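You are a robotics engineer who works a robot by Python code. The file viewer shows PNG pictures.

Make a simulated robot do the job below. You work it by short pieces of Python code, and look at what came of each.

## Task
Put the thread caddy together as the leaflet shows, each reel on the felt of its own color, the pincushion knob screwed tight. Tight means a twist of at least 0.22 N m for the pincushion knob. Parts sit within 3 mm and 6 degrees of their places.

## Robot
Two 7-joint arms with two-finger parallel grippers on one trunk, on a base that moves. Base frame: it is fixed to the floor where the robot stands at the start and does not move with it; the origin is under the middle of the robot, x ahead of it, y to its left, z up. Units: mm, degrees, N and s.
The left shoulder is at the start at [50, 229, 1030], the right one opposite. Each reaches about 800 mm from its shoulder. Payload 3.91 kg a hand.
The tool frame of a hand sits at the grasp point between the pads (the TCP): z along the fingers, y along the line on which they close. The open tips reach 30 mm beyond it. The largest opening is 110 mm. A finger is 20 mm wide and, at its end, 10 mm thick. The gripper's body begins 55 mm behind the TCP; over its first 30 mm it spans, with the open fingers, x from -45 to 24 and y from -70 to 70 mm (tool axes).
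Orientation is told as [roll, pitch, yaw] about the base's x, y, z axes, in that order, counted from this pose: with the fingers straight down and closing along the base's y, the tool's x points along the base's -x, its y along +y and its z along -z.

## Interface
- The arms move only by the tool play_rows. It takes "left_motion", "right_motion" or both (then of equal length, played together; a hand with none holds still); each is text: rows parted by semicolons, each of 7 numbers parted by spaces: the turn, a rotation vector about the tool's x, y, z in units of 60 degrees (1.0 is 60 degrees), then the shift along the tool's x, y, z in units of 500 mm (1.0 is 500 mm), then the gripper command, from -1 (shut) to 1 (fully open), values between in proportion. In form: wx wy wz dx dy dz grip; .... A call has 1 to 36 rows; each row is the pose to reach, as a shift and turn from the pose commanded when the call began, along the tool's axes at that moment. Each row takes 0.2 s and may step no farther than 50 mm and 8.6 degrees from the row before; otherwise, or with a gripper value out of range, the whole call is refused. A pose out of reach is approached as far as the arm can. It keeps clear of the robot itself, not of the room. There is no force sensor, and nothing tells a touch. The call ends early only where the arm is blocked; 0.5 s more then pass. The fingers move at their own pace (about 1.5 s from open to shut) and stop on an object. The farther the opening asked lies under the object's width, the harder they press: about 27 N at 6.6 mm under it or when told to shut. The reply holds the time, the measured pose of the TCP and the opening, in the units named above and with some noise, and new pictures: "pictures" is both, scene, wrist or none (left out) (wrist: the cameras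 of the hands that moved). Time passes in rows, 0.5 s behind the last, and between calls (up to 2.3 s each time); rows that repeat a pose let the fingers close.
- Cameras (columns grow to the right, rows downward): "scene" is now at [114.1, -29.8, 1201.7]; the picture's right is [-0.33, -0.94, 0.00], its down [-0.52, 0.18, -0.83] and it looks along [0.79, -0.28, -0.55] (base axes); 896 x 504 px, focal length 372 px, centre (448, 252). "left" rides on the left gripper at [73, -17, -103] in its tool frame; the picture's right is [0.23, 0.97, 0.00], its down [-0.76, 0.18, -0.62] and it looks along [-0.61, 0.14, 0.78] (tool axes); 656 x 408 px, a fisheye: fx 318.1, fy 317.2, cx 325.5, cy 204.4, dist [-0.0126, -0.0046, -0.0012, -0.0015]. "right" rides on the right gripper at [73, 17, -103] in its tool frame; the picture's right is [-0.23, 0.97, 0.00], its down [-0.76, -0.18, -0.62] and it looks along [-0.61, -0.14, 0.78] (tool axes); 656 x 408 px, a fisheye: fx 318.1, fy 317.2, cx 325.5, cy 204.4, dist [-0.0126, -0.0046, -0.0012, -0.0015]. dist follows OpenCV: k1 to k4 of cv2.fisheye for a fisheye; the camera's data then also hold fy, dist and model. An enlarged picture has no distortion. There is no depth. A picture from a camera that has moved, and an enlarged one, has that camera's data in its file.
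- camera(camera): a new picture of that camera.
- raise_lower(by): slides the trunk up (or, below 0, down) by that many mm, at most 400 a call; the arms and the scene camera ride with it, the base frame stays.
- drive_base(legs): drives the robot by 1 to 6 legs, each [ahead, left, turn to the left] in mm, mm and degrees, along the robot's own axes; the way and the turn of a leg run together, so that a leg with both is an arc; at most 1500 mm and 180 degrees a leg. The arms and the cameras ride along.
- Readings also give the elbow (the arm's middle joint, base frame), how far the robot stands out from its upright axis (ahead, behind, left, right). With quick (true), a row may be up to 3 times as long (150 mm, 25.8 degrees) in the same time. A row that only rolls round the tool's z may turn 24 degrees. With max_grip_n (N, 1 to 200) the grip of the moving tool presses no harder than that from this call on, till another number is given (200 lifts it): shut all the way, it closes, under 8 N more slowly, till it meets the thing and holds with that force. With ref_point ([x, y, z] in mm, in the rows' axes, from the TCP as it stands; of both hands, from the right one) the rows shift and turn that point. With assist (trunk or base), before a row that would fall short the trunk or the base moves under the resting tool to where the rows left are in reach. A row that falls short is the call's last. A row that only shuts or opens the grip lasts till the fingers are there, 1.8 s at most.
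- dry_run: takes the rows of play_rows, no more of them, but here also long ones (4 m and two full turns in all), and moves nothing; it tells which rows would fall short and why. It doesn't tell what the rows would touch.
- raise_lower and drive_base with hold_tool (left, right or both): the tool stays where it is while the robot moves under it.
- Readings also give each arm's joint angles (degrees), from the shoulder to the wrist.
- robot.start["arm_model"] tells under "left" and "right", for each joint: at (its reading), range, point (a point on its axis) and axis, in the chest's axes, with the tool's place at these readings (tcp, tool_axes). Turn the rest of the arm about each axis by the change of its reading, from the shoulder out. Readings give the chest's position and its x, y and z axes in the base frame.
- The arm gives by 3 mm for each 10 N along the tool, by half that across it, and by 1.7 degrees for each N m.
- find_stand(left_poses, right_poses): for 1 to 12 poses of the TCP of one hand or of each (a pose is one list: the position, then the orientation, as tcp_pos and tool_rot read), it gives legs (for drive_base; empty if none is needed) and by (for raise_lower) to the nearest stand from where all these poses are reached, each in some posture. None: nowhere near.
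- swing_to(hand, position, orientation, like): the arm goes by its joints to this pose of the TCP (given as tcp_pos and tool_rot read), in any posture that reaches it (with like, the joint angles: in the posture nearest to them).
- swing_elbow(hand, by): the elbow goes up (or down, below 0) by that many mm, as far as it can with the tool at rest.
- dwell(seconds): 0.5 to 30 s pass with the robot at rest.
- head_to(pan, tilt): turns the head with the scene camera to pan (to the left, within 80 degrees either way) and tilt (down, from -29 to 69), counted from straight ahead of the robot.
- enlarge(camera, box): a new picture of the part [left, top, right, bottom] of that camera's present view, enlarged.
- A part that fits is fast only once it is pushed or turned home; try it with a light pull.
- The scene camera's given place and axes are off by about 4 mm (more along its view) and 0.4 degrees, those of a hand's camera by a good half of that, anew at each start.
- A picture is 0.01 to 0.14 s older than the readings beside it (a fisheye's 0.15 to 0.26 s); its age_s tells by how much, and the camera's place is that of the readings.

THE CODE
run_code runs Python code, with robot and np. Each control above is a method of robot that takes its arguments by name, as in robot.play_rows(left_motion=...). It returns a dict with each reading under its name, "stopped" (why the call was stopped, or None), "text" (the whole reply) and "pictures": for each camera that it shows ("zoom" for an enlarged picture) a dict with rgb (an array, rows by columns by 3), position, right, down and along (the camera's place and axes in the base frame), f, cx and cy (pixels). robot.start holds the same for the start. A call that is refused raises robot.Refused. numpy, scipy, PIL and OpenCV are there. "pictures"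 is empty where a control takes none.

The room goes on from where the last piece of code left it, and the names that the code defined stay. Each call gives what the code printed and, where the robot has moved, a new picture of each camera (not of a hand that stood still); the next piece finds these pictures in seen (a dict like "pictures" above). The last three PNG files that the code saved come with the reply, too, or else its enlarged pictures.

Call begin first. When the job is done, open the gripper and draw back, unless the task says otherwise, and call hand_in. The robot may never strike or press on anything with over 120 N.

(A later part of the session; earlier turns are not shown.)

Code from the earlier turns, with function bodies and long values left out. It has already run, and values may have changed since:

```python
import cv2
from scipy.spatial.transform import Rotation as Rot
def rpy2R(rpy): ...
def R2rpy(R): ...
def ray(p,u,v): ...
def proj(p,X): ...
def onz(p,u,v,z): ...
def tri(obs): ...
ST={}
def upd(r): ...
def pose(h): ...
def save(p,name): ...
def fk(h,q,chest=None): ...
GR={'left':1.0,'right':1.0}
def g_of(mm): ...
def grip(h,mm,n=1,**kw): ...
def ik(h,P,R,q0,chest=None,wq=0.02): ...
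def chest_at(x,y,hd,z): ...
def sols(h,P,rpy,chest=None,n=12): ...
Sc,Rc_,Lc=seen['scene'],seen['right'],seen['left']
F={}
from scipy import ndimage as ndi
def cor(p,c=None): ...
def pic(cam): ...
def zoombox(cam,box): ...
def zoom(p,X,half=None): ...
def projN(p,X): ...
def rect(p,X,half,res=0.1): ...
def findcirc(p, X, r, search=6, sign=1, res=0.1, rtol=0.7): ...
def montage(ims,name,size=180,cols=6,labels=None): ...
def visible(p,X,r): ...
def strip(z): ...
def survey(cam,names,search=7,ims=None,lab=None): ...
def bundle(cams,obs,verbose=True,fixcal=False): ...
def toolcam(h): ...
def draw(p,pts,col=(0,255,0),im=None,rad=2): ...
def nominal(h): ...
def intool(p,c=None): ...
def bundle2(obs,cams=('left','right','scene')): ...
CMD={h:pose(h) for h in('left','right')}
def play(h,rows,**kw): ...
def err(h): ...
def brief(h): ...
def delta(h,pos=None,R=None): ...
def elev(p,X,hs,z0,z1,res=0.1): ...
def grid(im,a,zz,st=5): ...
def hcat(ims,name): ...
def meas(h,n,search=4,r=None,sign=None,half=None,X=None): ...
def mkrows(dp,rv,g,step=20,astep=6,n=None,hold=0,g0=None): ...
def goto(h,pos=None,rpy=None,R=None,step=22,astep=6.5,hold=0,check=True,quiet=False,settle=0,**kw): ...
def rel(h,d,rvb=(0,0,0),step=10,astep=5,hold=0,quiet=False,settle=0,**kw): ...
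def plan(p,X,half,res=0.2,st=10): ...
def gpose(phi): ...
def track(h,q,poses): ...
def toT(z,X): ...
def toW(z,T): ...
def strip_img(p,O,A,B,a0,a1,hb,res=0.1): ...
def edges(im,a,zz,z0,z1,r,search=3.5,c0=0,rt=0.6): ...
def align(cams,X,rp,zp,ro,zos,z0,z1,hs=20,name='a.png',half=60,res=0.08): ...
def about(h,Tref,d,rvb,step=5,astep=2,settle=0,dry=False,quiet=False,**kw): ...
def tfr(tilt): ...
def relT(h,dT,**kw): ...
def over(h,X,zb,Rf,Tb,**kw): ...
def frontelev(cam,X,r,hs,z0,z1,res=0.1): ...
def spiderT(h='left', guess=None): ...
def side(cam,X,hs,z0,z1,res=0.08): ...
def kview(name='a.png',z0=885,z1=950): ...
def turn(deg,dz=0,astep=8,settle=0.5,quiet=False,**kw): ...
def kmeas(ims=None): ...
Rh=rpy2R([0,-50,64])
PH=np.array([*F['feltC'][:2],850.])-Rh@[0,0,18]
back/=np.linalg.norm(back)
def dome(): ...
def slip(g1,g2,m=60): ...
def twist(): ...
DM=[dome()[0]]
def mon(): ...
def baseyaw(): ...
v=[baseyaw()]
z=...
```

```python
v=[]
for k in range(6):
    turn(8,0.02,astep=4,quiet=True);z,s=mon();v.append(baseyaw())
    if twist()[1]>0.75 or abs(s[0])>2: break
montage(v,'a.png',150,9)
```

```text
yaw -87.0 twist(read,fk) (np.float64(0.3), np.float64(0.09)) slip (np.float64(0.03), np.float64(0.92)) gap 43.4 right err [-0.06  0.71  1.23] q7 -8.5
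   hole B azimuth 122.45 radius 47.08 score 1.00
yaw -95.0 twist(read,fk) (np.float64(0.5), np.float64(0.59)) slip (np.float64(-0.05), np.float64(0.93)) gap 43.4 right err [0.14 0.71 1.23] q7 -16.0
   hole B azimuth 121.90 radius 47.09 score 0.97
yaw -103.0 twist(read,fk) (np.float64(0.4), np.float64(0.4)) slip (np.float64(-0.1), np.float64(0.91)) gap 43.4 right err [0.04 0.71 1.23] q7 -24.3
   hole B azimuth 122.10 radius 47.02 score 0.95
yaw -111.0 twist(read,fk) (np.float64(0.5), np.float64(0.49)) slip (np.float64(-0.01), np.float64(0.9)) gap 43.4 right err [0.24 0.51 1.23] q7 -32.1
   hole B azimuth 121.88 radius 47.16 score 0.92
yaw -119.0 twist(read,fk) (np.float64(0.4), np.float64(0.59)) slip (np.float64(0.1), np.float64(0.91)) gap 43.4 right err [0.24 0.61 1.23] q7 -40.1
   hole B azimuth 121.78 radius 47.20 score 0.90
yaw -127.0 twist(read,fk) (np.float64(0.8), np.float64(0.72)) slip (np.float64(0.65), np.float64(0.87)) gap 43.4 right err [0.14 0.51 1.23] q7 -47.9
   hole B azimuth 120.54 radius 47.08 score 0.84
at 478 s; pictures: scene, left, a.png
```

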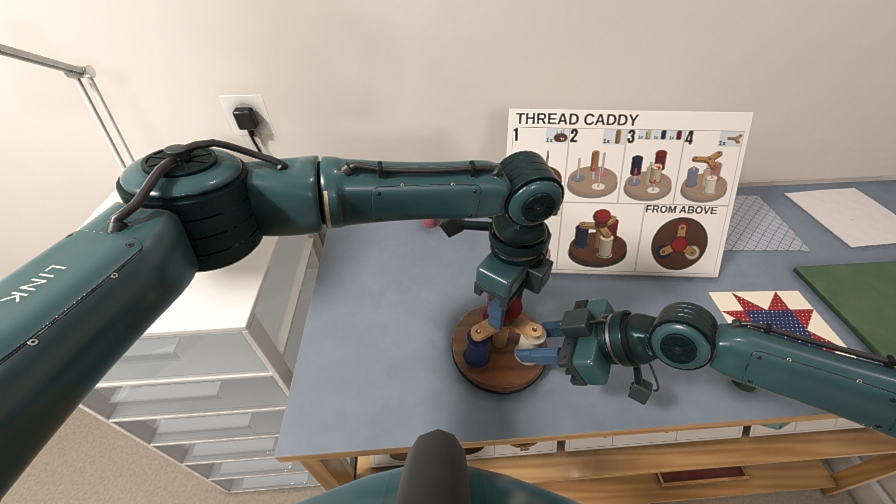

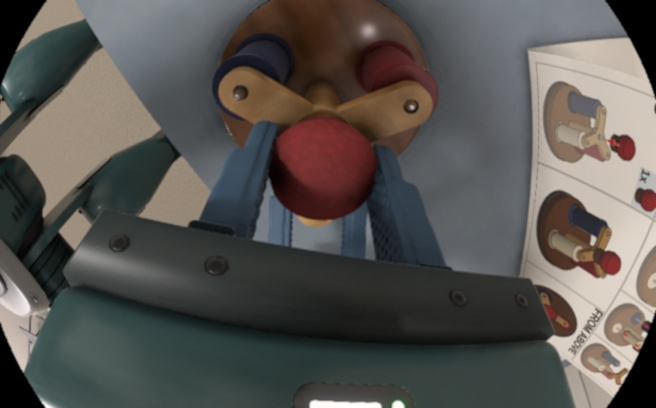

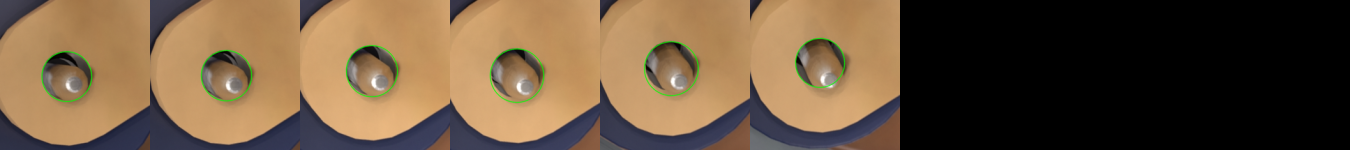

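```python
v=[]
for k in range(6):
    turn(4,0.0,astep=2,quiet=True);z,s=mon();v.append(baseyaw())
    if twist()[1]>1.05 or abs(s[0])>2.5: break
montage(v,'a.png',150,9)
```

```text
yaw -131.0 twist(read,fk) (np.float64(0.9), np.float64(0.81)) slip (np.float64(0.46), np.float64(0.93)) gap 43.4 right err [0.14 0.51 1.23] q7 -51.8
   hole B azimuth 120.64 radius 47.09 score 0.79
yaw -135.0 twist(read,fk) (np.float64(0.7), np.float64(0.71)) slip (np.float64(1.19), np.float64(0.88)) gap 43.4 right err [0.04 0.51 1.23] q7 -56.0
   hole B azimuth 120.37 radius 47.05 score 0.79
yaw -139.0 twist(read,fk) (np.float64(0.8), np.float64(0.82)) slip (np.float64(1.86), np.float64(0.76)) gap 43.4 right err [0.04 0.61 1.23] q7 -59.9
   hole B azimuth 119.37 radius 46.82 score 0.80
yaw -143.0 twist(read,fk) (np.float64(0.7), np.float64(0.7)) slip (np.float64(2.8), np.float64(0.65)) gap 43.4 right err [0.04 0.61 1.23] q7 -63.9
   hole B azimuth 120.26 radius 46.96 score 0.84
at 484 s; pictures: scene, left, a.png
```

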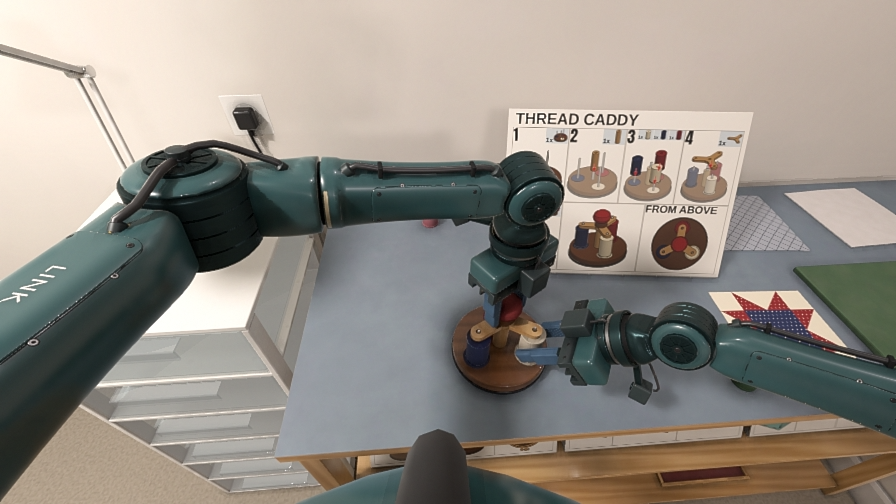

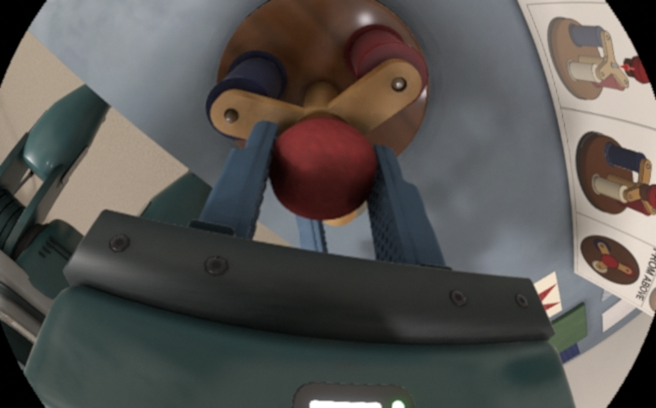

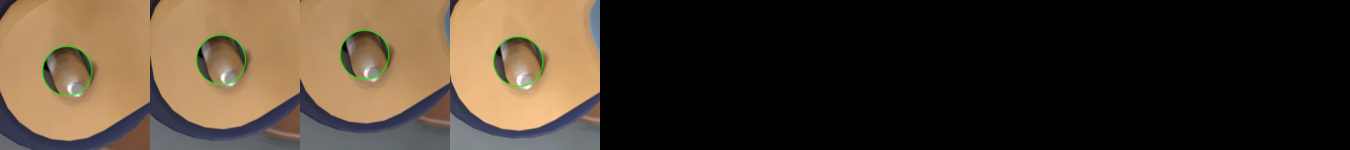

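```python
print('held',twist())
grip('left',57,n=4);print('released',twist())
turn(-40,0,astep=8,quiet=True);print('after winding back',twist())
for k in range(3):
    turn(8,0.0,astep=4,quiet=True);print('8',twist())
for k in range(8):
    turn(4,0.0,astep=2,quiet=True);print('4',R2rpy(CMD['left'][1])[2].round(),twist(),ST['left_joint angles'])
```

```text
held (np.float64(0.7), np.float64(0.7))
left [807.6, -188.8, 932.9] [-0.3, -0.4, -143.4] gap 57.4 err [-0.21 -0.79 -0.24] [ 0.   0.5 -0.4] q [ 84.  -1. -96.  76.  86. -83. -65.] t 485.1
released (np.float64(-0.4), np.float64(-0.23))
after winding back (np.float64(-0.3), np.float64(-0.29))
8 (np.float64(0.2), np.float64(0.19))
8 (np.float64(-0.4), np.float64(-0.3))
8 (np.float64(-0.3), np.float64(-0.36))
4 -131.0 (np.float64(-0.1), np.float64(0.14)) [83.9, -1.3, -95.8, 76.4, 85.6, -83.1, -52.6]
4 -135.0 (np.float64(0.1), np.float64(0.05)) [83.9, -1.3, -95.7, 76.2, 85.6, -83.2, -56.9]
4 -139.0 (np.float64(-0.0), np.float64(0.04)) [83.9, -1.5, -95.7, 76.2, 85.5, -83.2, -60.7]
4 -143.0 (np.float64(0.0), np.float64(-0.05)) [83.9, -1.5, -95.6, 76.1, 85.5, -83.3, -64.9]
4 -147.0 (np.float64(-0.3), np.float64(-0.27)) [83.8, -1.4, -95.7, 76.3, 85.4, -83.2, -69.0]
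4 -151.0 (np.float64(0.0), np.float64(0.14)) [83.8, -1.4, -95.6, 76.3, 85.4, -83.3, -72.6]
4 -155.0 (np.float64(-0.3), np.float64(-0.28)) [83.8, -1.4, -95.6, 76.2, 85.3, -83.3, -77.1]
4 -159.0 (np.float64(-0.1), np.float64(-0.18)) [83.7, -1.5, -95.6, 76.1, 85.3, -83.4, -81.0]
at 505 s; pictures: scene, left
```

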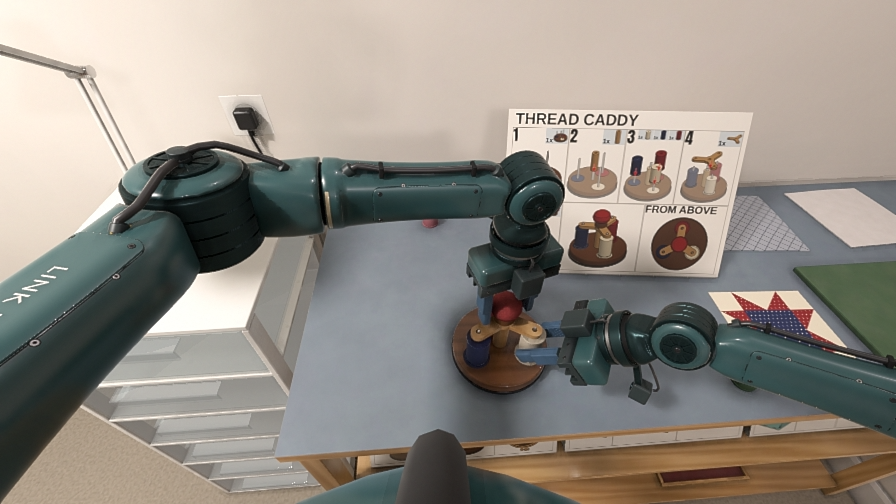

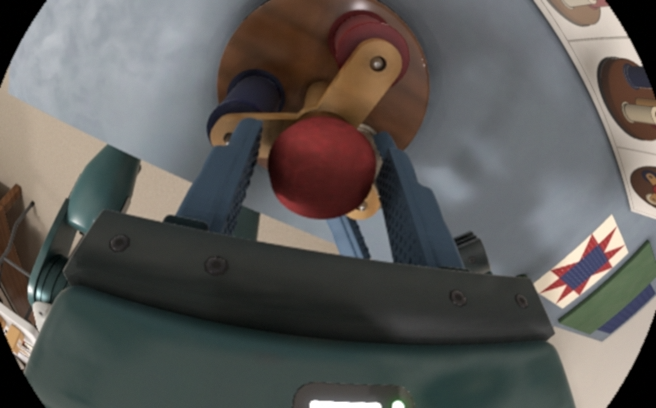

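```python
turn(-100,0,astep=12,quiet=True)
def domeT():
    g,z=dome();im=z['rgb'].astype(int)
    red=(im[...,0]>1.55*im[...,1])&(np.abs(im[...,1]-im[...,2])<14)&(im[...,0]>25)
    red=ndi.binary_opening(red,iterations=4);lab,n=ndi.label(red);m=ndi.binary_fill_holes(lab==lab[328,328])
    v,u=ndi.center_of_mass(m);T=onz(z,u,v,14.3);print('dome centre in tool',T,m.sum());return z,m
z,m=domeT();hcat([z['rgb'],np.repeat((m*255).astype(np.uint8)[...,None],3,2)],'a.png');print(brief('left'))
```

```text
dome centre in tool [ 3.36  1.77 14.3 ] 259618
left [806.9, -188.2, 932.8] [-0.2, 0.1, -59.1] gap 57.4 err [-0.91 -0.19 -0.34] [-0.02  0.22 -0.1 ] q [ 83.  -1. -94.  76.  85. -84.  19.] t 507.9
at 508 s; pictures: scene, left, a.png
```

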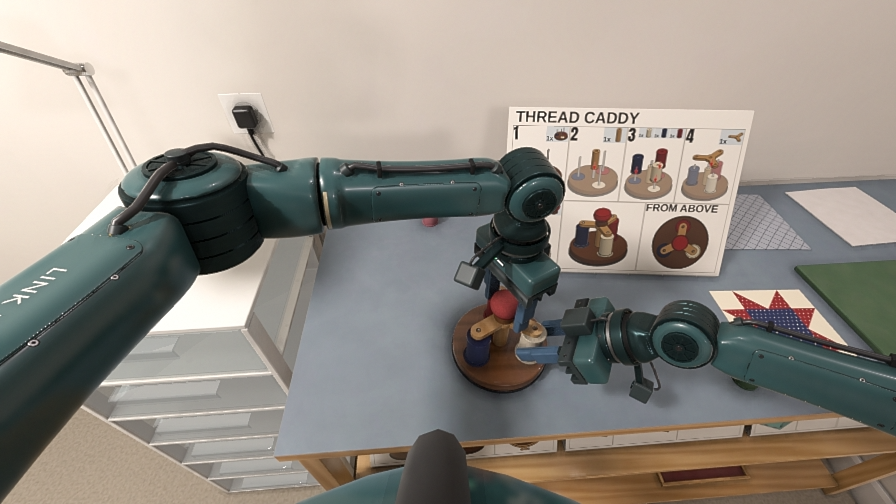

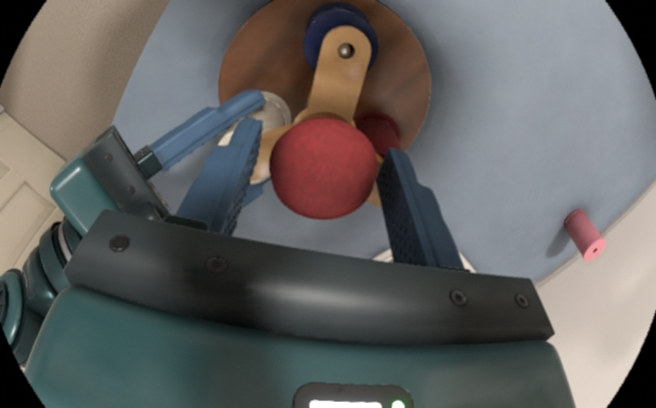

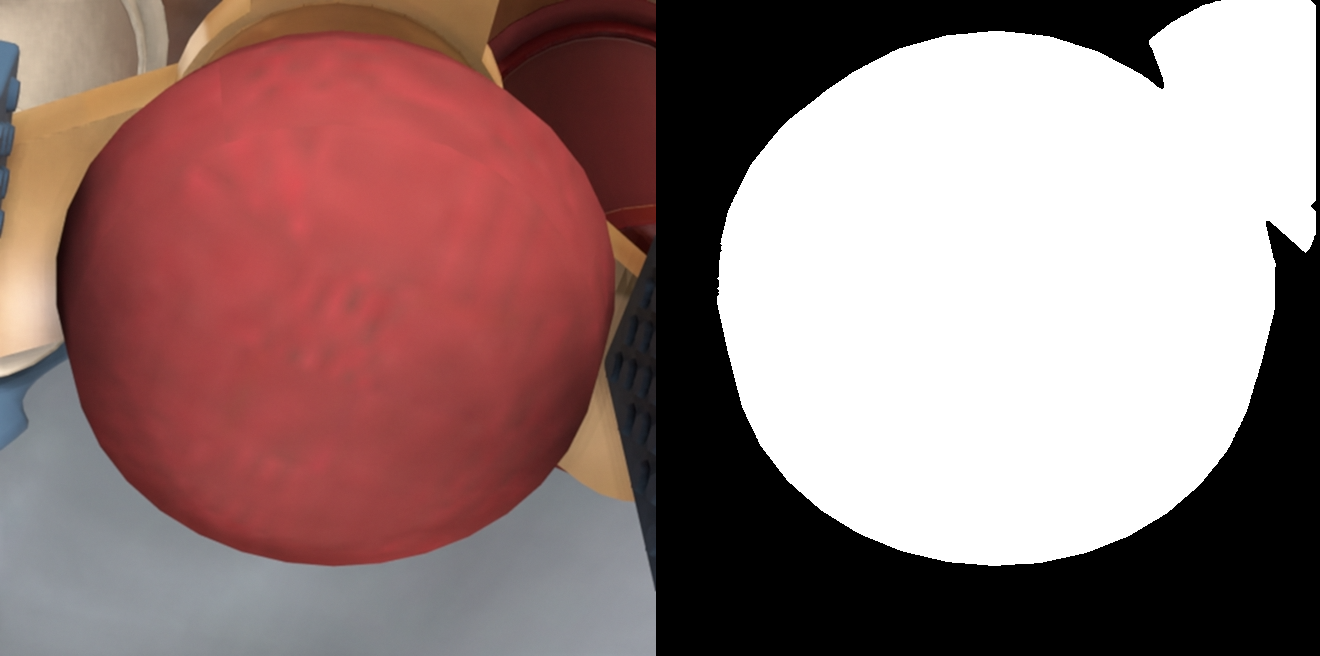

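```python
grip('left',49,n=2);grip('left',0,n=5)
DM.append(dome()[0]);print(twist());v=[baseyaw()]
for k in range(6):
    turn(3,0.0,astep=2,quiet=True);z,s=mon();v.append(baseyaw())
    if twist()[1]>1.05 or abs(s[0])>2.3: break
montage(v,'a.png',150,9)
```

```text
left [806.9, -188.2, 932.9] [-0.1, 0.1, -59.1] gap 49.6 err [-0.91 -0.19 -0.24] [ 0.03  0.14 -0.1 ] q [ 83.  -1. -94.  76.  85. -84.  19.] t 508.6
left [807.3, -187.9, 932.9] [-0.1, 0.1, -59.1] gap 44.9 err [-0.51  0.11 -0.24] [ 0.03  0.14 -0.1 ] q [ 83.  -1. -94.  76.  85. -84.  19.] t 510.0
(np.float64(-0.1), np.float64(-0.09))
   hole B azimuth 122.51 radius 47.29 score 1.00
yaw -62.0 twist(read,fk) (np.float64(0.6), np.float64(0.51)) slip (np.float64(-2.04), np.float64(0.95)) gap 44.0 right err [-0.06  0.51  1.23] q7 16.6
   hole B azimuth 121.87 radius 47.46 score 1.00
yaw -65.0 twist(read,fk) (np.float64(0.2), np.float64(0.21)) slip (np.float64(-2.97), np.float64(0.96)) gap 43.9 right err [0.04 0.51 1.23] q7 13.4
   hole B azimuth 122.04 radius 47.32 score 1.00
at 513 s; pictures: scene, left, a.png
```

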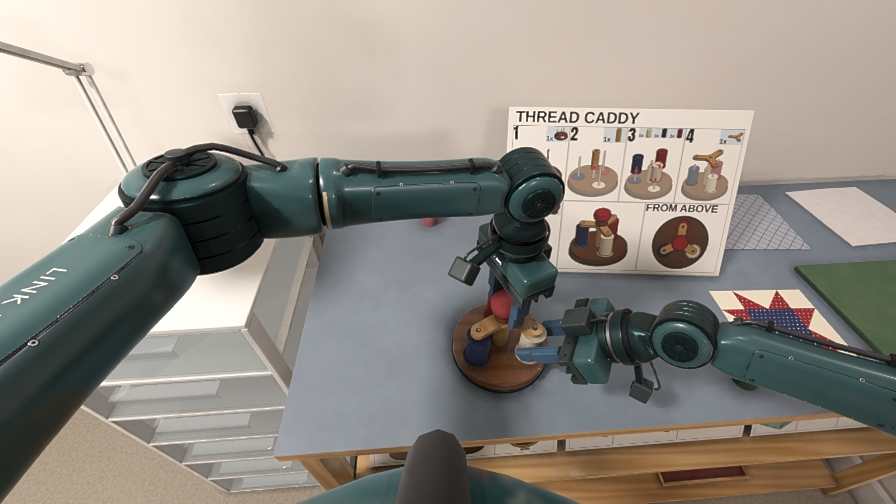

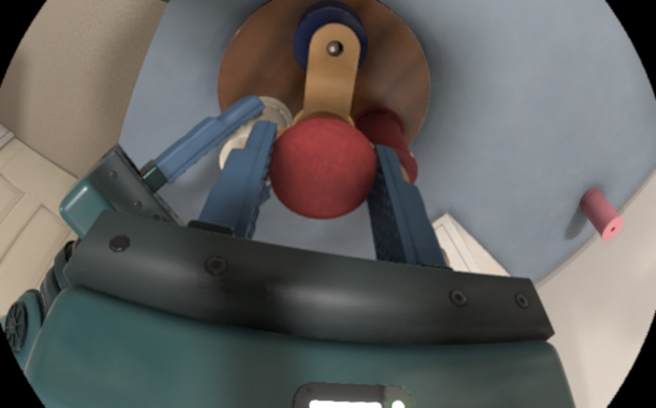

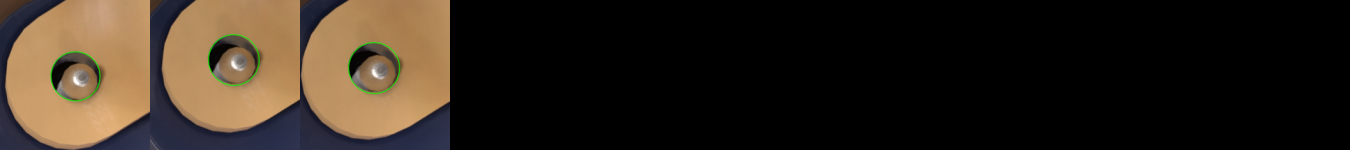

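```python
rr=np.arange(6,20.5,0.2);tt=np.radians(np.arange(-180,180,0.5))
def fitmotion(g1,g2):
    R_,T_=np.meshgrid(rr[4:42],tt[::2],indexing='ij');X=R_*np.cos(T_);Y=R_*np.sin(T_)
    A=np.clip(g1[4:42,::2],-.015,.015);g2c=np.clip(g2,-.015,.015)
    def sc(x):
        c,s=np.cos(np.radians(x[0])),np.sin(np.radians(x[0]));X2=c*X-s*Y+x[1];Y2=s*X+c*Y+x[2]
        B=ndi.map_coordinates(g2c,[(np.hypot(X2,Y2)-6)/0.2,((np.degrees(np.arctan2(Y2,X2))+180)/0.5)%719],order=1,mode='nearest')
        return -np.corrcoef(A.ravel(),B.ravel())[0,1]
    from scipy.optimize import minimize
    best=min((minimize(sc,[a,0,0],method='Nelder-Mead',options=dict(initial_simplex=np.array([a,0,0])+np.vstack([np.zeros(3),np.diag([1,.3,.3])]),xatol=.01,fatol=1e-4)) for a in(-4,0,4)),key=lambda r:r.fun)
    return best.x,-best.fun
print(len(DM))
for i in range(1,len(DM)):
    x,c=fitmotion(DM[i-1],DM[i]);print(i,x,round(c,2),slip(DM[i-1],DM[i]))
print(brief('left'),brief('right'))
```

```text
32
1 [ 0.    0.11 -0.03] 0.57 (np.float64(0.58), np.float64(0.25))
2 [ 0.18 -0.04  0.02] 0.58 (np.float64(-0.06), np.float64(0.41))
3 [-0.05 -0.12  0.03] 0.75 (np.float64(-0.11), np.float64(0.88))
4 [ 0.12  0.1  -0.1 ] 0.58 (np.float64(0.06), np.float64(0.53))
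5 [-7.27 -0.29  0.69] 0.18 (np.float64(-33.33), np.float64(0.15))
6 [ 0.1  -0.06  0.02] 0.47 (np.float64(-0.7), np.float64(0.39))
7 [ 0.47 -0.08  0.03] 0.46 (np.float64(0.11), np.float64(0.92))
8 [-0.21  0.01  0.04] 0.59 (np.float64(-0.17), np.float64(0.91))
9 [ 0.12 -0.01  0.03] 0.79 (np.float64(0.13), np.float64(0.91))
10 [-0.14  0.01 -0.05] 0.87 (np.float64(-0.08), np.float64(0.92))
11 [-0.02  0.01 -0.02] 0.9 (np.float64(-0.1), np.float64(0.95))
12 [ 0.09 -0.01 -0.  ] 0.9 (np.float64(-0.0), np.float64(0.96))
13 [-0.01 -0.01  0.02] 0.89 (np.float64(0.05), np.float64(0.95))
14 [ 0.09 -0.01 -0.03] 0.89 (np.float64(-0.02), np.float64(0.95))
15 [ 0.11 -0.01  0.04] 0.87 (np.float64(0.02), np.float64(0.96))
16 [-0.06 -0.02  0.01] 0.86 (np.float64(-0.05), np.float64(0.95))
17 [ 0.07 -0.02 -0.01] 0.81 (np.float64(-0.16), np.float64(0.94))
18 [ 0.05 -0.03  0.01] 0.82 (np.float64(-0.08), np.float64(0.94))
19 [ 0.07 -0.02  0.05] 0.82 (np.float64(0.03), np.float64(0.92))
20 [-0.1  -0.01  0.  ] 0.83 (np.float64(-0.05), np.float64(0.93))
21 [0.06 0.02 0.05] 0.77 (np.float64(-0.1), np.float64(0.91))
22 [0.16 0.04 0.11] 0.46 (np.float64(-0.01), np.float64(0.9))
23 [0.51 0.04 0.14] 0.38 (np.float64(0.1), np.float64(0.91))
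24 [-0.14  0.   -0.05] 0.56 (np.float64(0.65), np.float64(0.87))
25 [0.48 0.02 0.06] 0.71 (np.float64(0.46), np.float64(0.93))
26 [0.14 0.06 0.01] 0.64 (np.float64(1.19), np.float64(0.88))
27 [ 0.12 -0.02  0.05] 0.55 (np.float64(1.86), np.float64(0.76))
28 [0.18 0.06 0.02] 0.59 (np.float64(2.8), np.float64(0.65))
29 [ 5.99  0.05 -1.8 ] 0.09 (np.float64(-55.75), np.float64(0.13))
30 [-2.    0.28  0.02] 0.92 (np.float64(-2.04), np.float64(0.95))
31 [-3.08 -0.18  0.03] 0.9 (np.float64(-2.97), np.float64(0.96))
left [807.4, -188.1, 932.8] [-0.2, 0.0, -64.8] gap 43.9 err [-0.41 -0.09 -0.34] [-0.08  0.18  0.2 ] q [ 83.  -1. -94.  76.  84. -84.  13.] t 512.9 right [781.4, -241.5, 862.8] [-0.1, -50.0, 63.9] gap 34.7 err [0.04 0.51 1.23] [-0.03 -0.06 -0.18] q [ 40.  61. -71. 114.  76. -28. -23.] t 512.9
at 513 s; pictures: none, as the robot has not moved
```

```python
tot=0;v=[]
for k in range(10):
    turn(4,0.0,astep=2,quiet=True);g,z=dome();x,c=fitmotion(DM[-1],g);DM.append(g);tot+=4+x[0]
    print('yaw %.0f twist %s slip %s corr %.2f gap %s knob turned %.1f right err %s'%(R2rpy(CMD['left'][1])[2],np.array(twist()),x,c,ST['left_finger_gap'],tot,err('right')[0]));v.append(baseyaw())
    if twist()[1]>0.93 or tot>22: break
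montage(v,'a.png',150,10)
```

```text
yaw -69 twist [0.7  0.71] slip [-3.29  0.11  0.03] corr 0.88 gap 43.3 knob turned 0.7 right err [0.04 0.51 1.23]
   hole B azimuth 121.47 radius 47.27 score 1.00
yaw -73 twist [1.   0.91] slip [-1.08  0.16  0.02] corr 0.89 gap 43.3 knob turned 3.6 right err [0.04 0.51 1.23]
   hole B azimuth 121.02 radius 47.62 score 1.00
yaw -77 twist [0.7  0.74] slip [-0.24  0.1  -0.01] corr 0.85 gap 43.3 knob turned 7.4 right err [-0.06  0.61  1.23]
   hole B azimuth 121.12 radius 47.54 score 1.00
yaw -81 twist [0.7  0.64] slip [-0.17  0.02  0.02] corr 0.87 gap 43.3 knob turned 11.2 right err [-0.06  0.51  1.23]
   hole B azimuth 121.04 radius 47.53 score 1.00
yaw -85 twist [0.7  0.85] slip [-0.06 -0.03 -0.  ] corr 0.89 gap 43.3 knob turned 15.2 right err [-0.06  0.61  1.23]
   hole B azimuth 120.42 radius 47.84 score 0.99
yaw -89 twist [1.   1.15] slip [-0.14  0.02 -0.  ] corr 0.90 gap 43.3 knob turned 19.0 right err [-0.06  0.61  1.23]
   hole B azimuth 120.19 radius 47.67 score 0.99
at 522 s; pictures: scene, left, a.png
```

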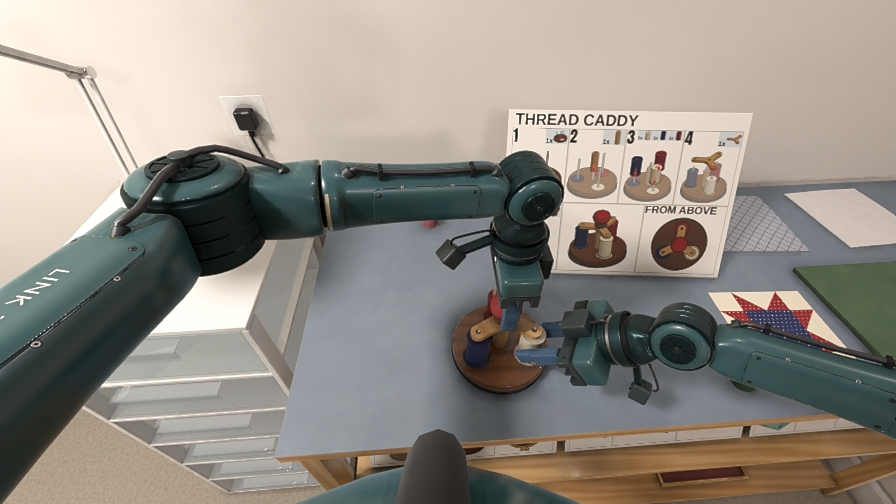

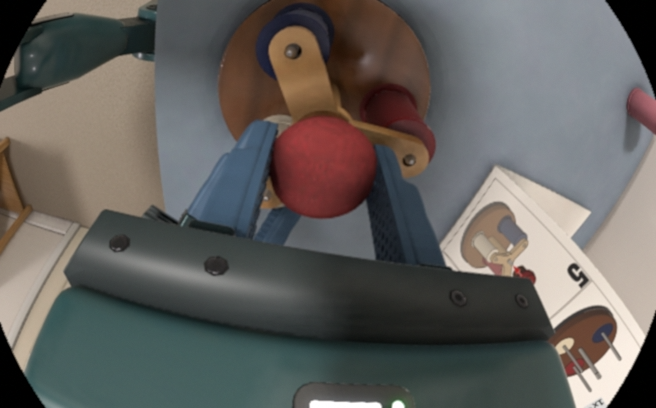

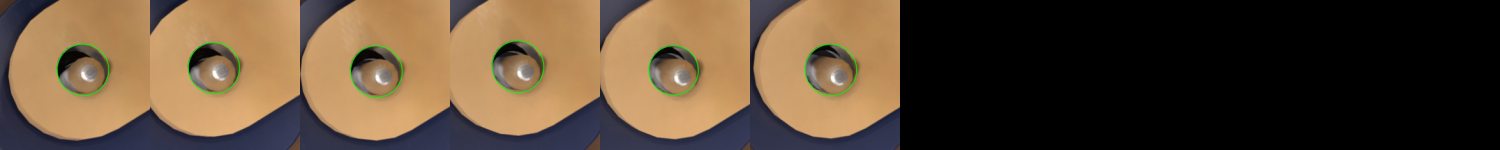

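```python
grip('left',60,n=4);print('released',twist())
rel('left',[0,0,70],step=8)
grip('right',52,n=4)
goto('right',PH+back*25+[0,0,3],R=Rh,step=6)
goto('right',PH+back*70+[0,0,25],R=Rh,step=10,settle=0.6)
g1=frontelev('right',F['C'],16,22,875,912,0.05)
GR['left']=1
goto('left',[800,-30,1000],[0,-20,-90])
goto('left',[800,0,935],[0,-42,-92],settle=0.6)
g2=side('left',F['C'],80,795,945,0.2)
hcat([g1,g2],'a.png')
```

```text
left [809.0, -188.7, 931.8] [-0.4, -0.1, -88.9] gap 60.7 err [ 1.19 -0.69 -1.34] [-0.11  0.4   0.1 ] q [ 83.  -1. -95.  76.  85. -84. -11.] t 522.8
released (np.float64(0.1), np.float64(0.16))
left [807.1, -188.4, 1002.9] [-0.4, -0.1, -88.9] gap 60.7 err [-0.71 -0.39 -0.24] [-0.11  0.4   0.1 ] q [ 89.  -1. -89.  78.  89. -91. -10.] t 525.5
right [781.3, -241.4, 862.8] [-0.1, -50.0, 63.9] gap 51.6 err [-0.06  0.61  1.23] [-0.03 -0.06 -0.18] q [ 39.  61. -72. 114.  76. -27. -23.] t 526.9
right [770.2, -264.3, 864.1] [-0.2, -50.0, 63.9] gap 51.6 err [ 0.43 -0.13 -0.47] [-0.06 -0.12 -0.25] q [ 38.  65. -71. 115.  81. -25. -29.] t 528.6
right [751.0, -304.3, 886.3] [-0.1, -50.0, 63.9] gap 51.6 err [ 0.95  0.32 -0.27] [-0.03 -0.06 -0.18] q [ 36.  75. -69. 120.  95. -24. -41.] t 531.1
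left [798.8, -30.9, 1001.0] [0.0, -19.8, -90.1] gap 109.7 err [-1.2 -0.9  1. ] [ 0.2 -0.  -0.1] q [ 81.  39. -83. 108.  91. -75. -22.] t 533.5
left [799.7, -0.9, 934.8] [-0.3, -42.0, -91.9] gap 109.7 err [-0.3 -0.9 -0.2] [ 0.01  0.22 -0.1 ] q [ 62.  51. -77. 105. 102. -55. -50.] t 535.7
left [-1.   -0.06  0.  ]
at 536 s; pictures: scene, right, left, a.png
```

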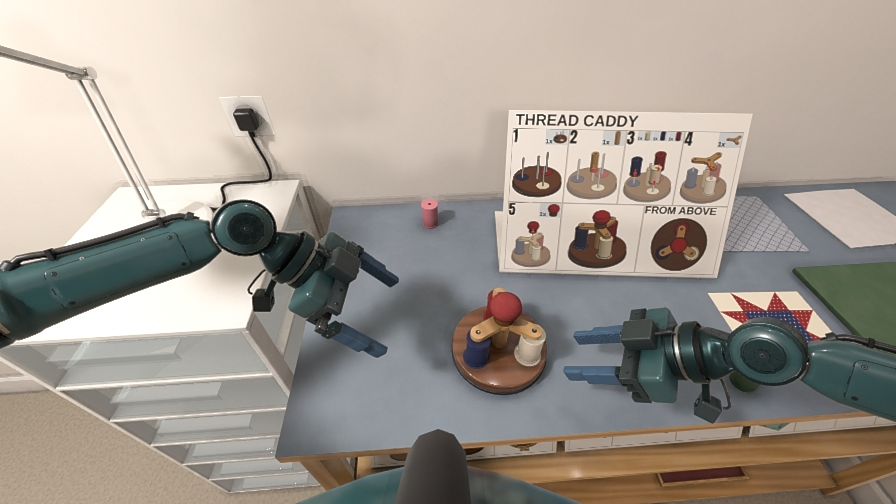

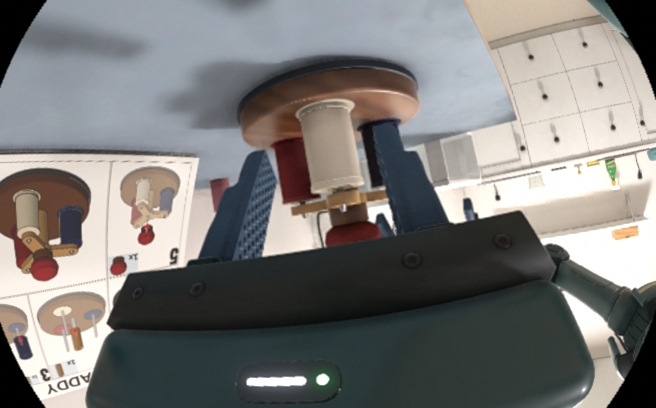

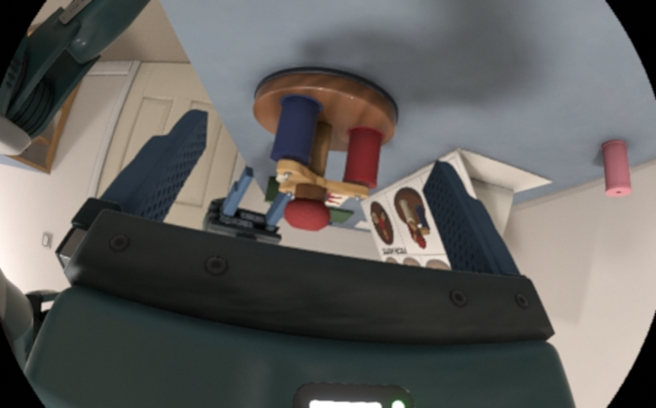

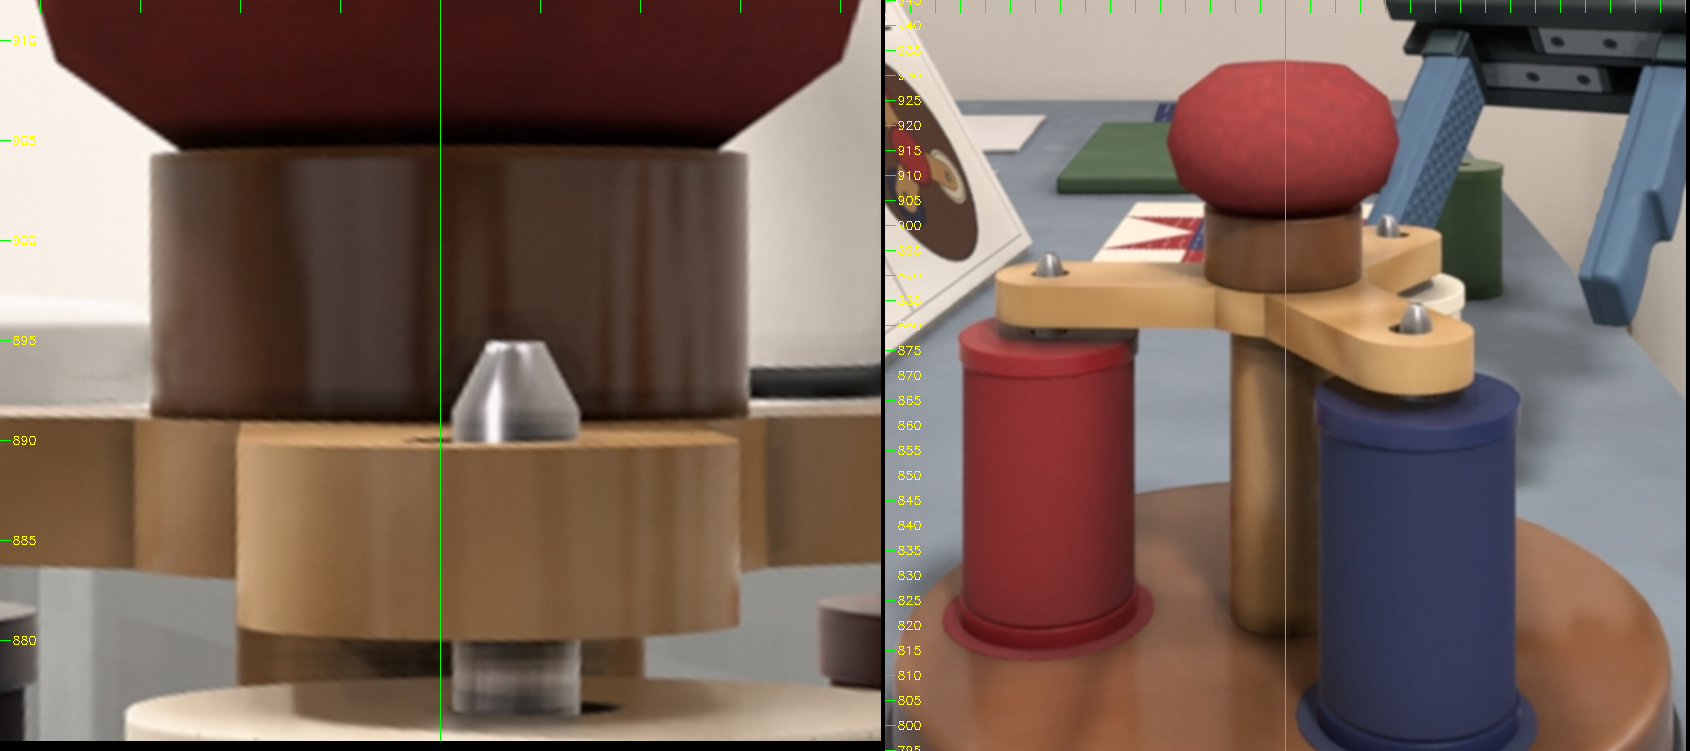

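```python
goto('left',[740,90,1050],[0,-20,-50])
rel('right',[-10,-20,60],step=15)
GR['right']=1
goto('right',[730,-420,1050],[0,-25,50],settle=1)
p=pic('scene')
for n in('pink','green'):
    z=zoom(p,F[n]+([0,0,856-F[n][2]]));X=np.array([*F[n][:2],856.]);c=findcirc(z,X,3.75,search=14,rtol=0.35);print(n,c['X'],round(c['score'],2))
print('first seen',onz(cor(dict(Sc,cam='scene')),429,187,856),F['green'])
z=zoom(p,F['C']+[0,0,45],110);save(z,'a.png')
```

```text
left [740.4, 89.5, 1050.1] [-0.1, -19.8, -50.0] gap 109.7 err [ 0.4 -0.5  0.1] [ 0.09  0.2  -0.03] q [ 83.  66. -75. 133.  88. -79.  16.] t 538.2
right [741.3, -325.3, 947.3] [-0.2, -50.0, 64.0] gap 51.6 err [ 1.25 -0.68  0.73] [-0.06 -0.12 -0.15] q [ 40.  84. -65. 126. 105. -29. -44.] t 540.0
right [730.7, -420.1, 1050.1] [0.0, -24.9, 49.9] gap 110.1 err [ 0.7 -0.1  0.1] [-0.08  0.06 -0.1 ] q [ 54.  94. -49. 129. 101. -68. -15.] t 543.4
pink [1127.82  -64.88  856.  ] 1.0
green [ 751.69 -561.28  856.  ] 1.0
first seen [1130.96  -65.25  856.  ] [ 751.64 -561.19  856.  ]
at 543 s; pictures: scene, right, left, a.png
```

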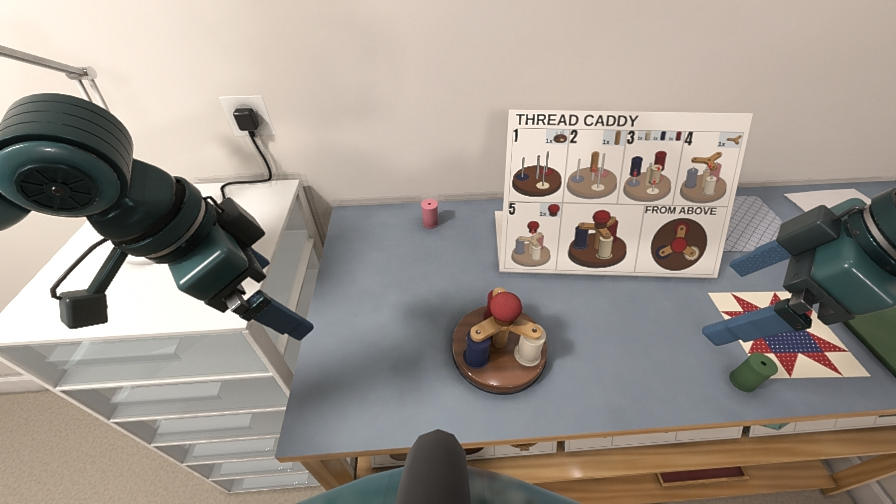

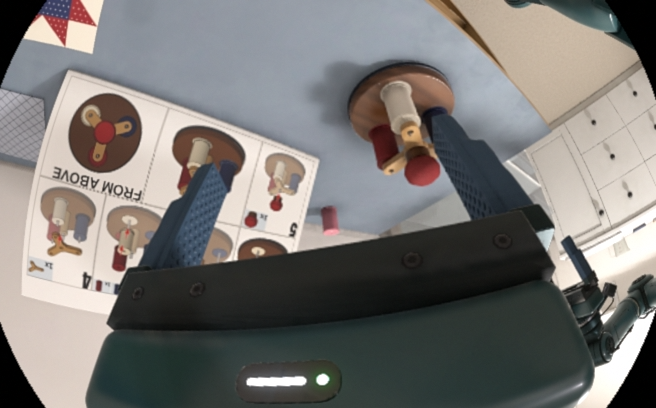

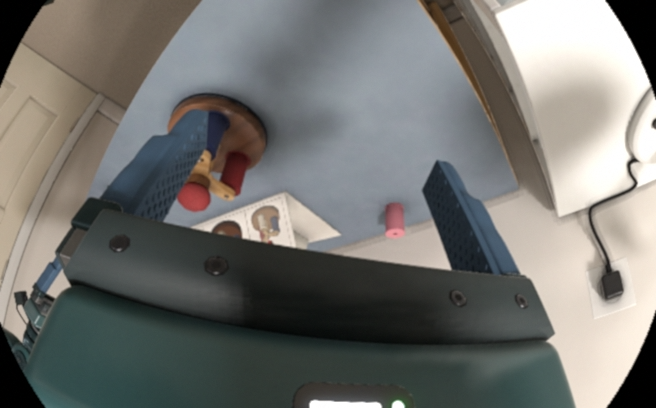

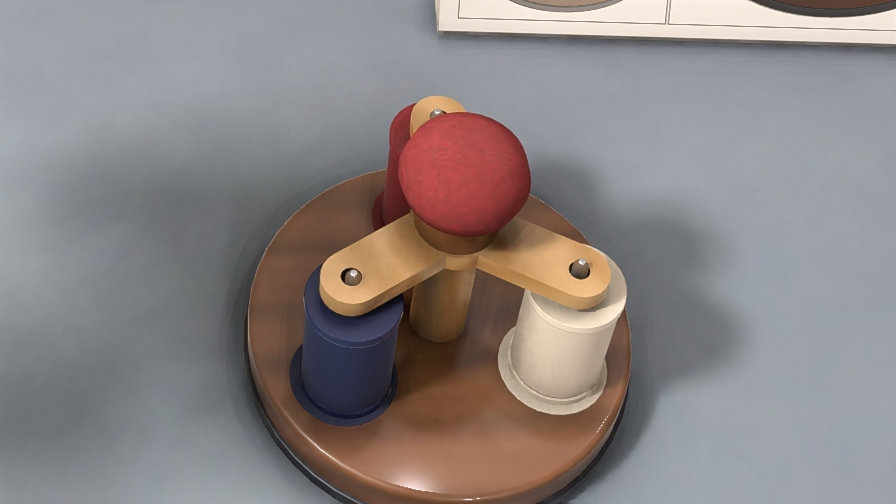

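Request:
hand_in()

```text
Handed in.
```

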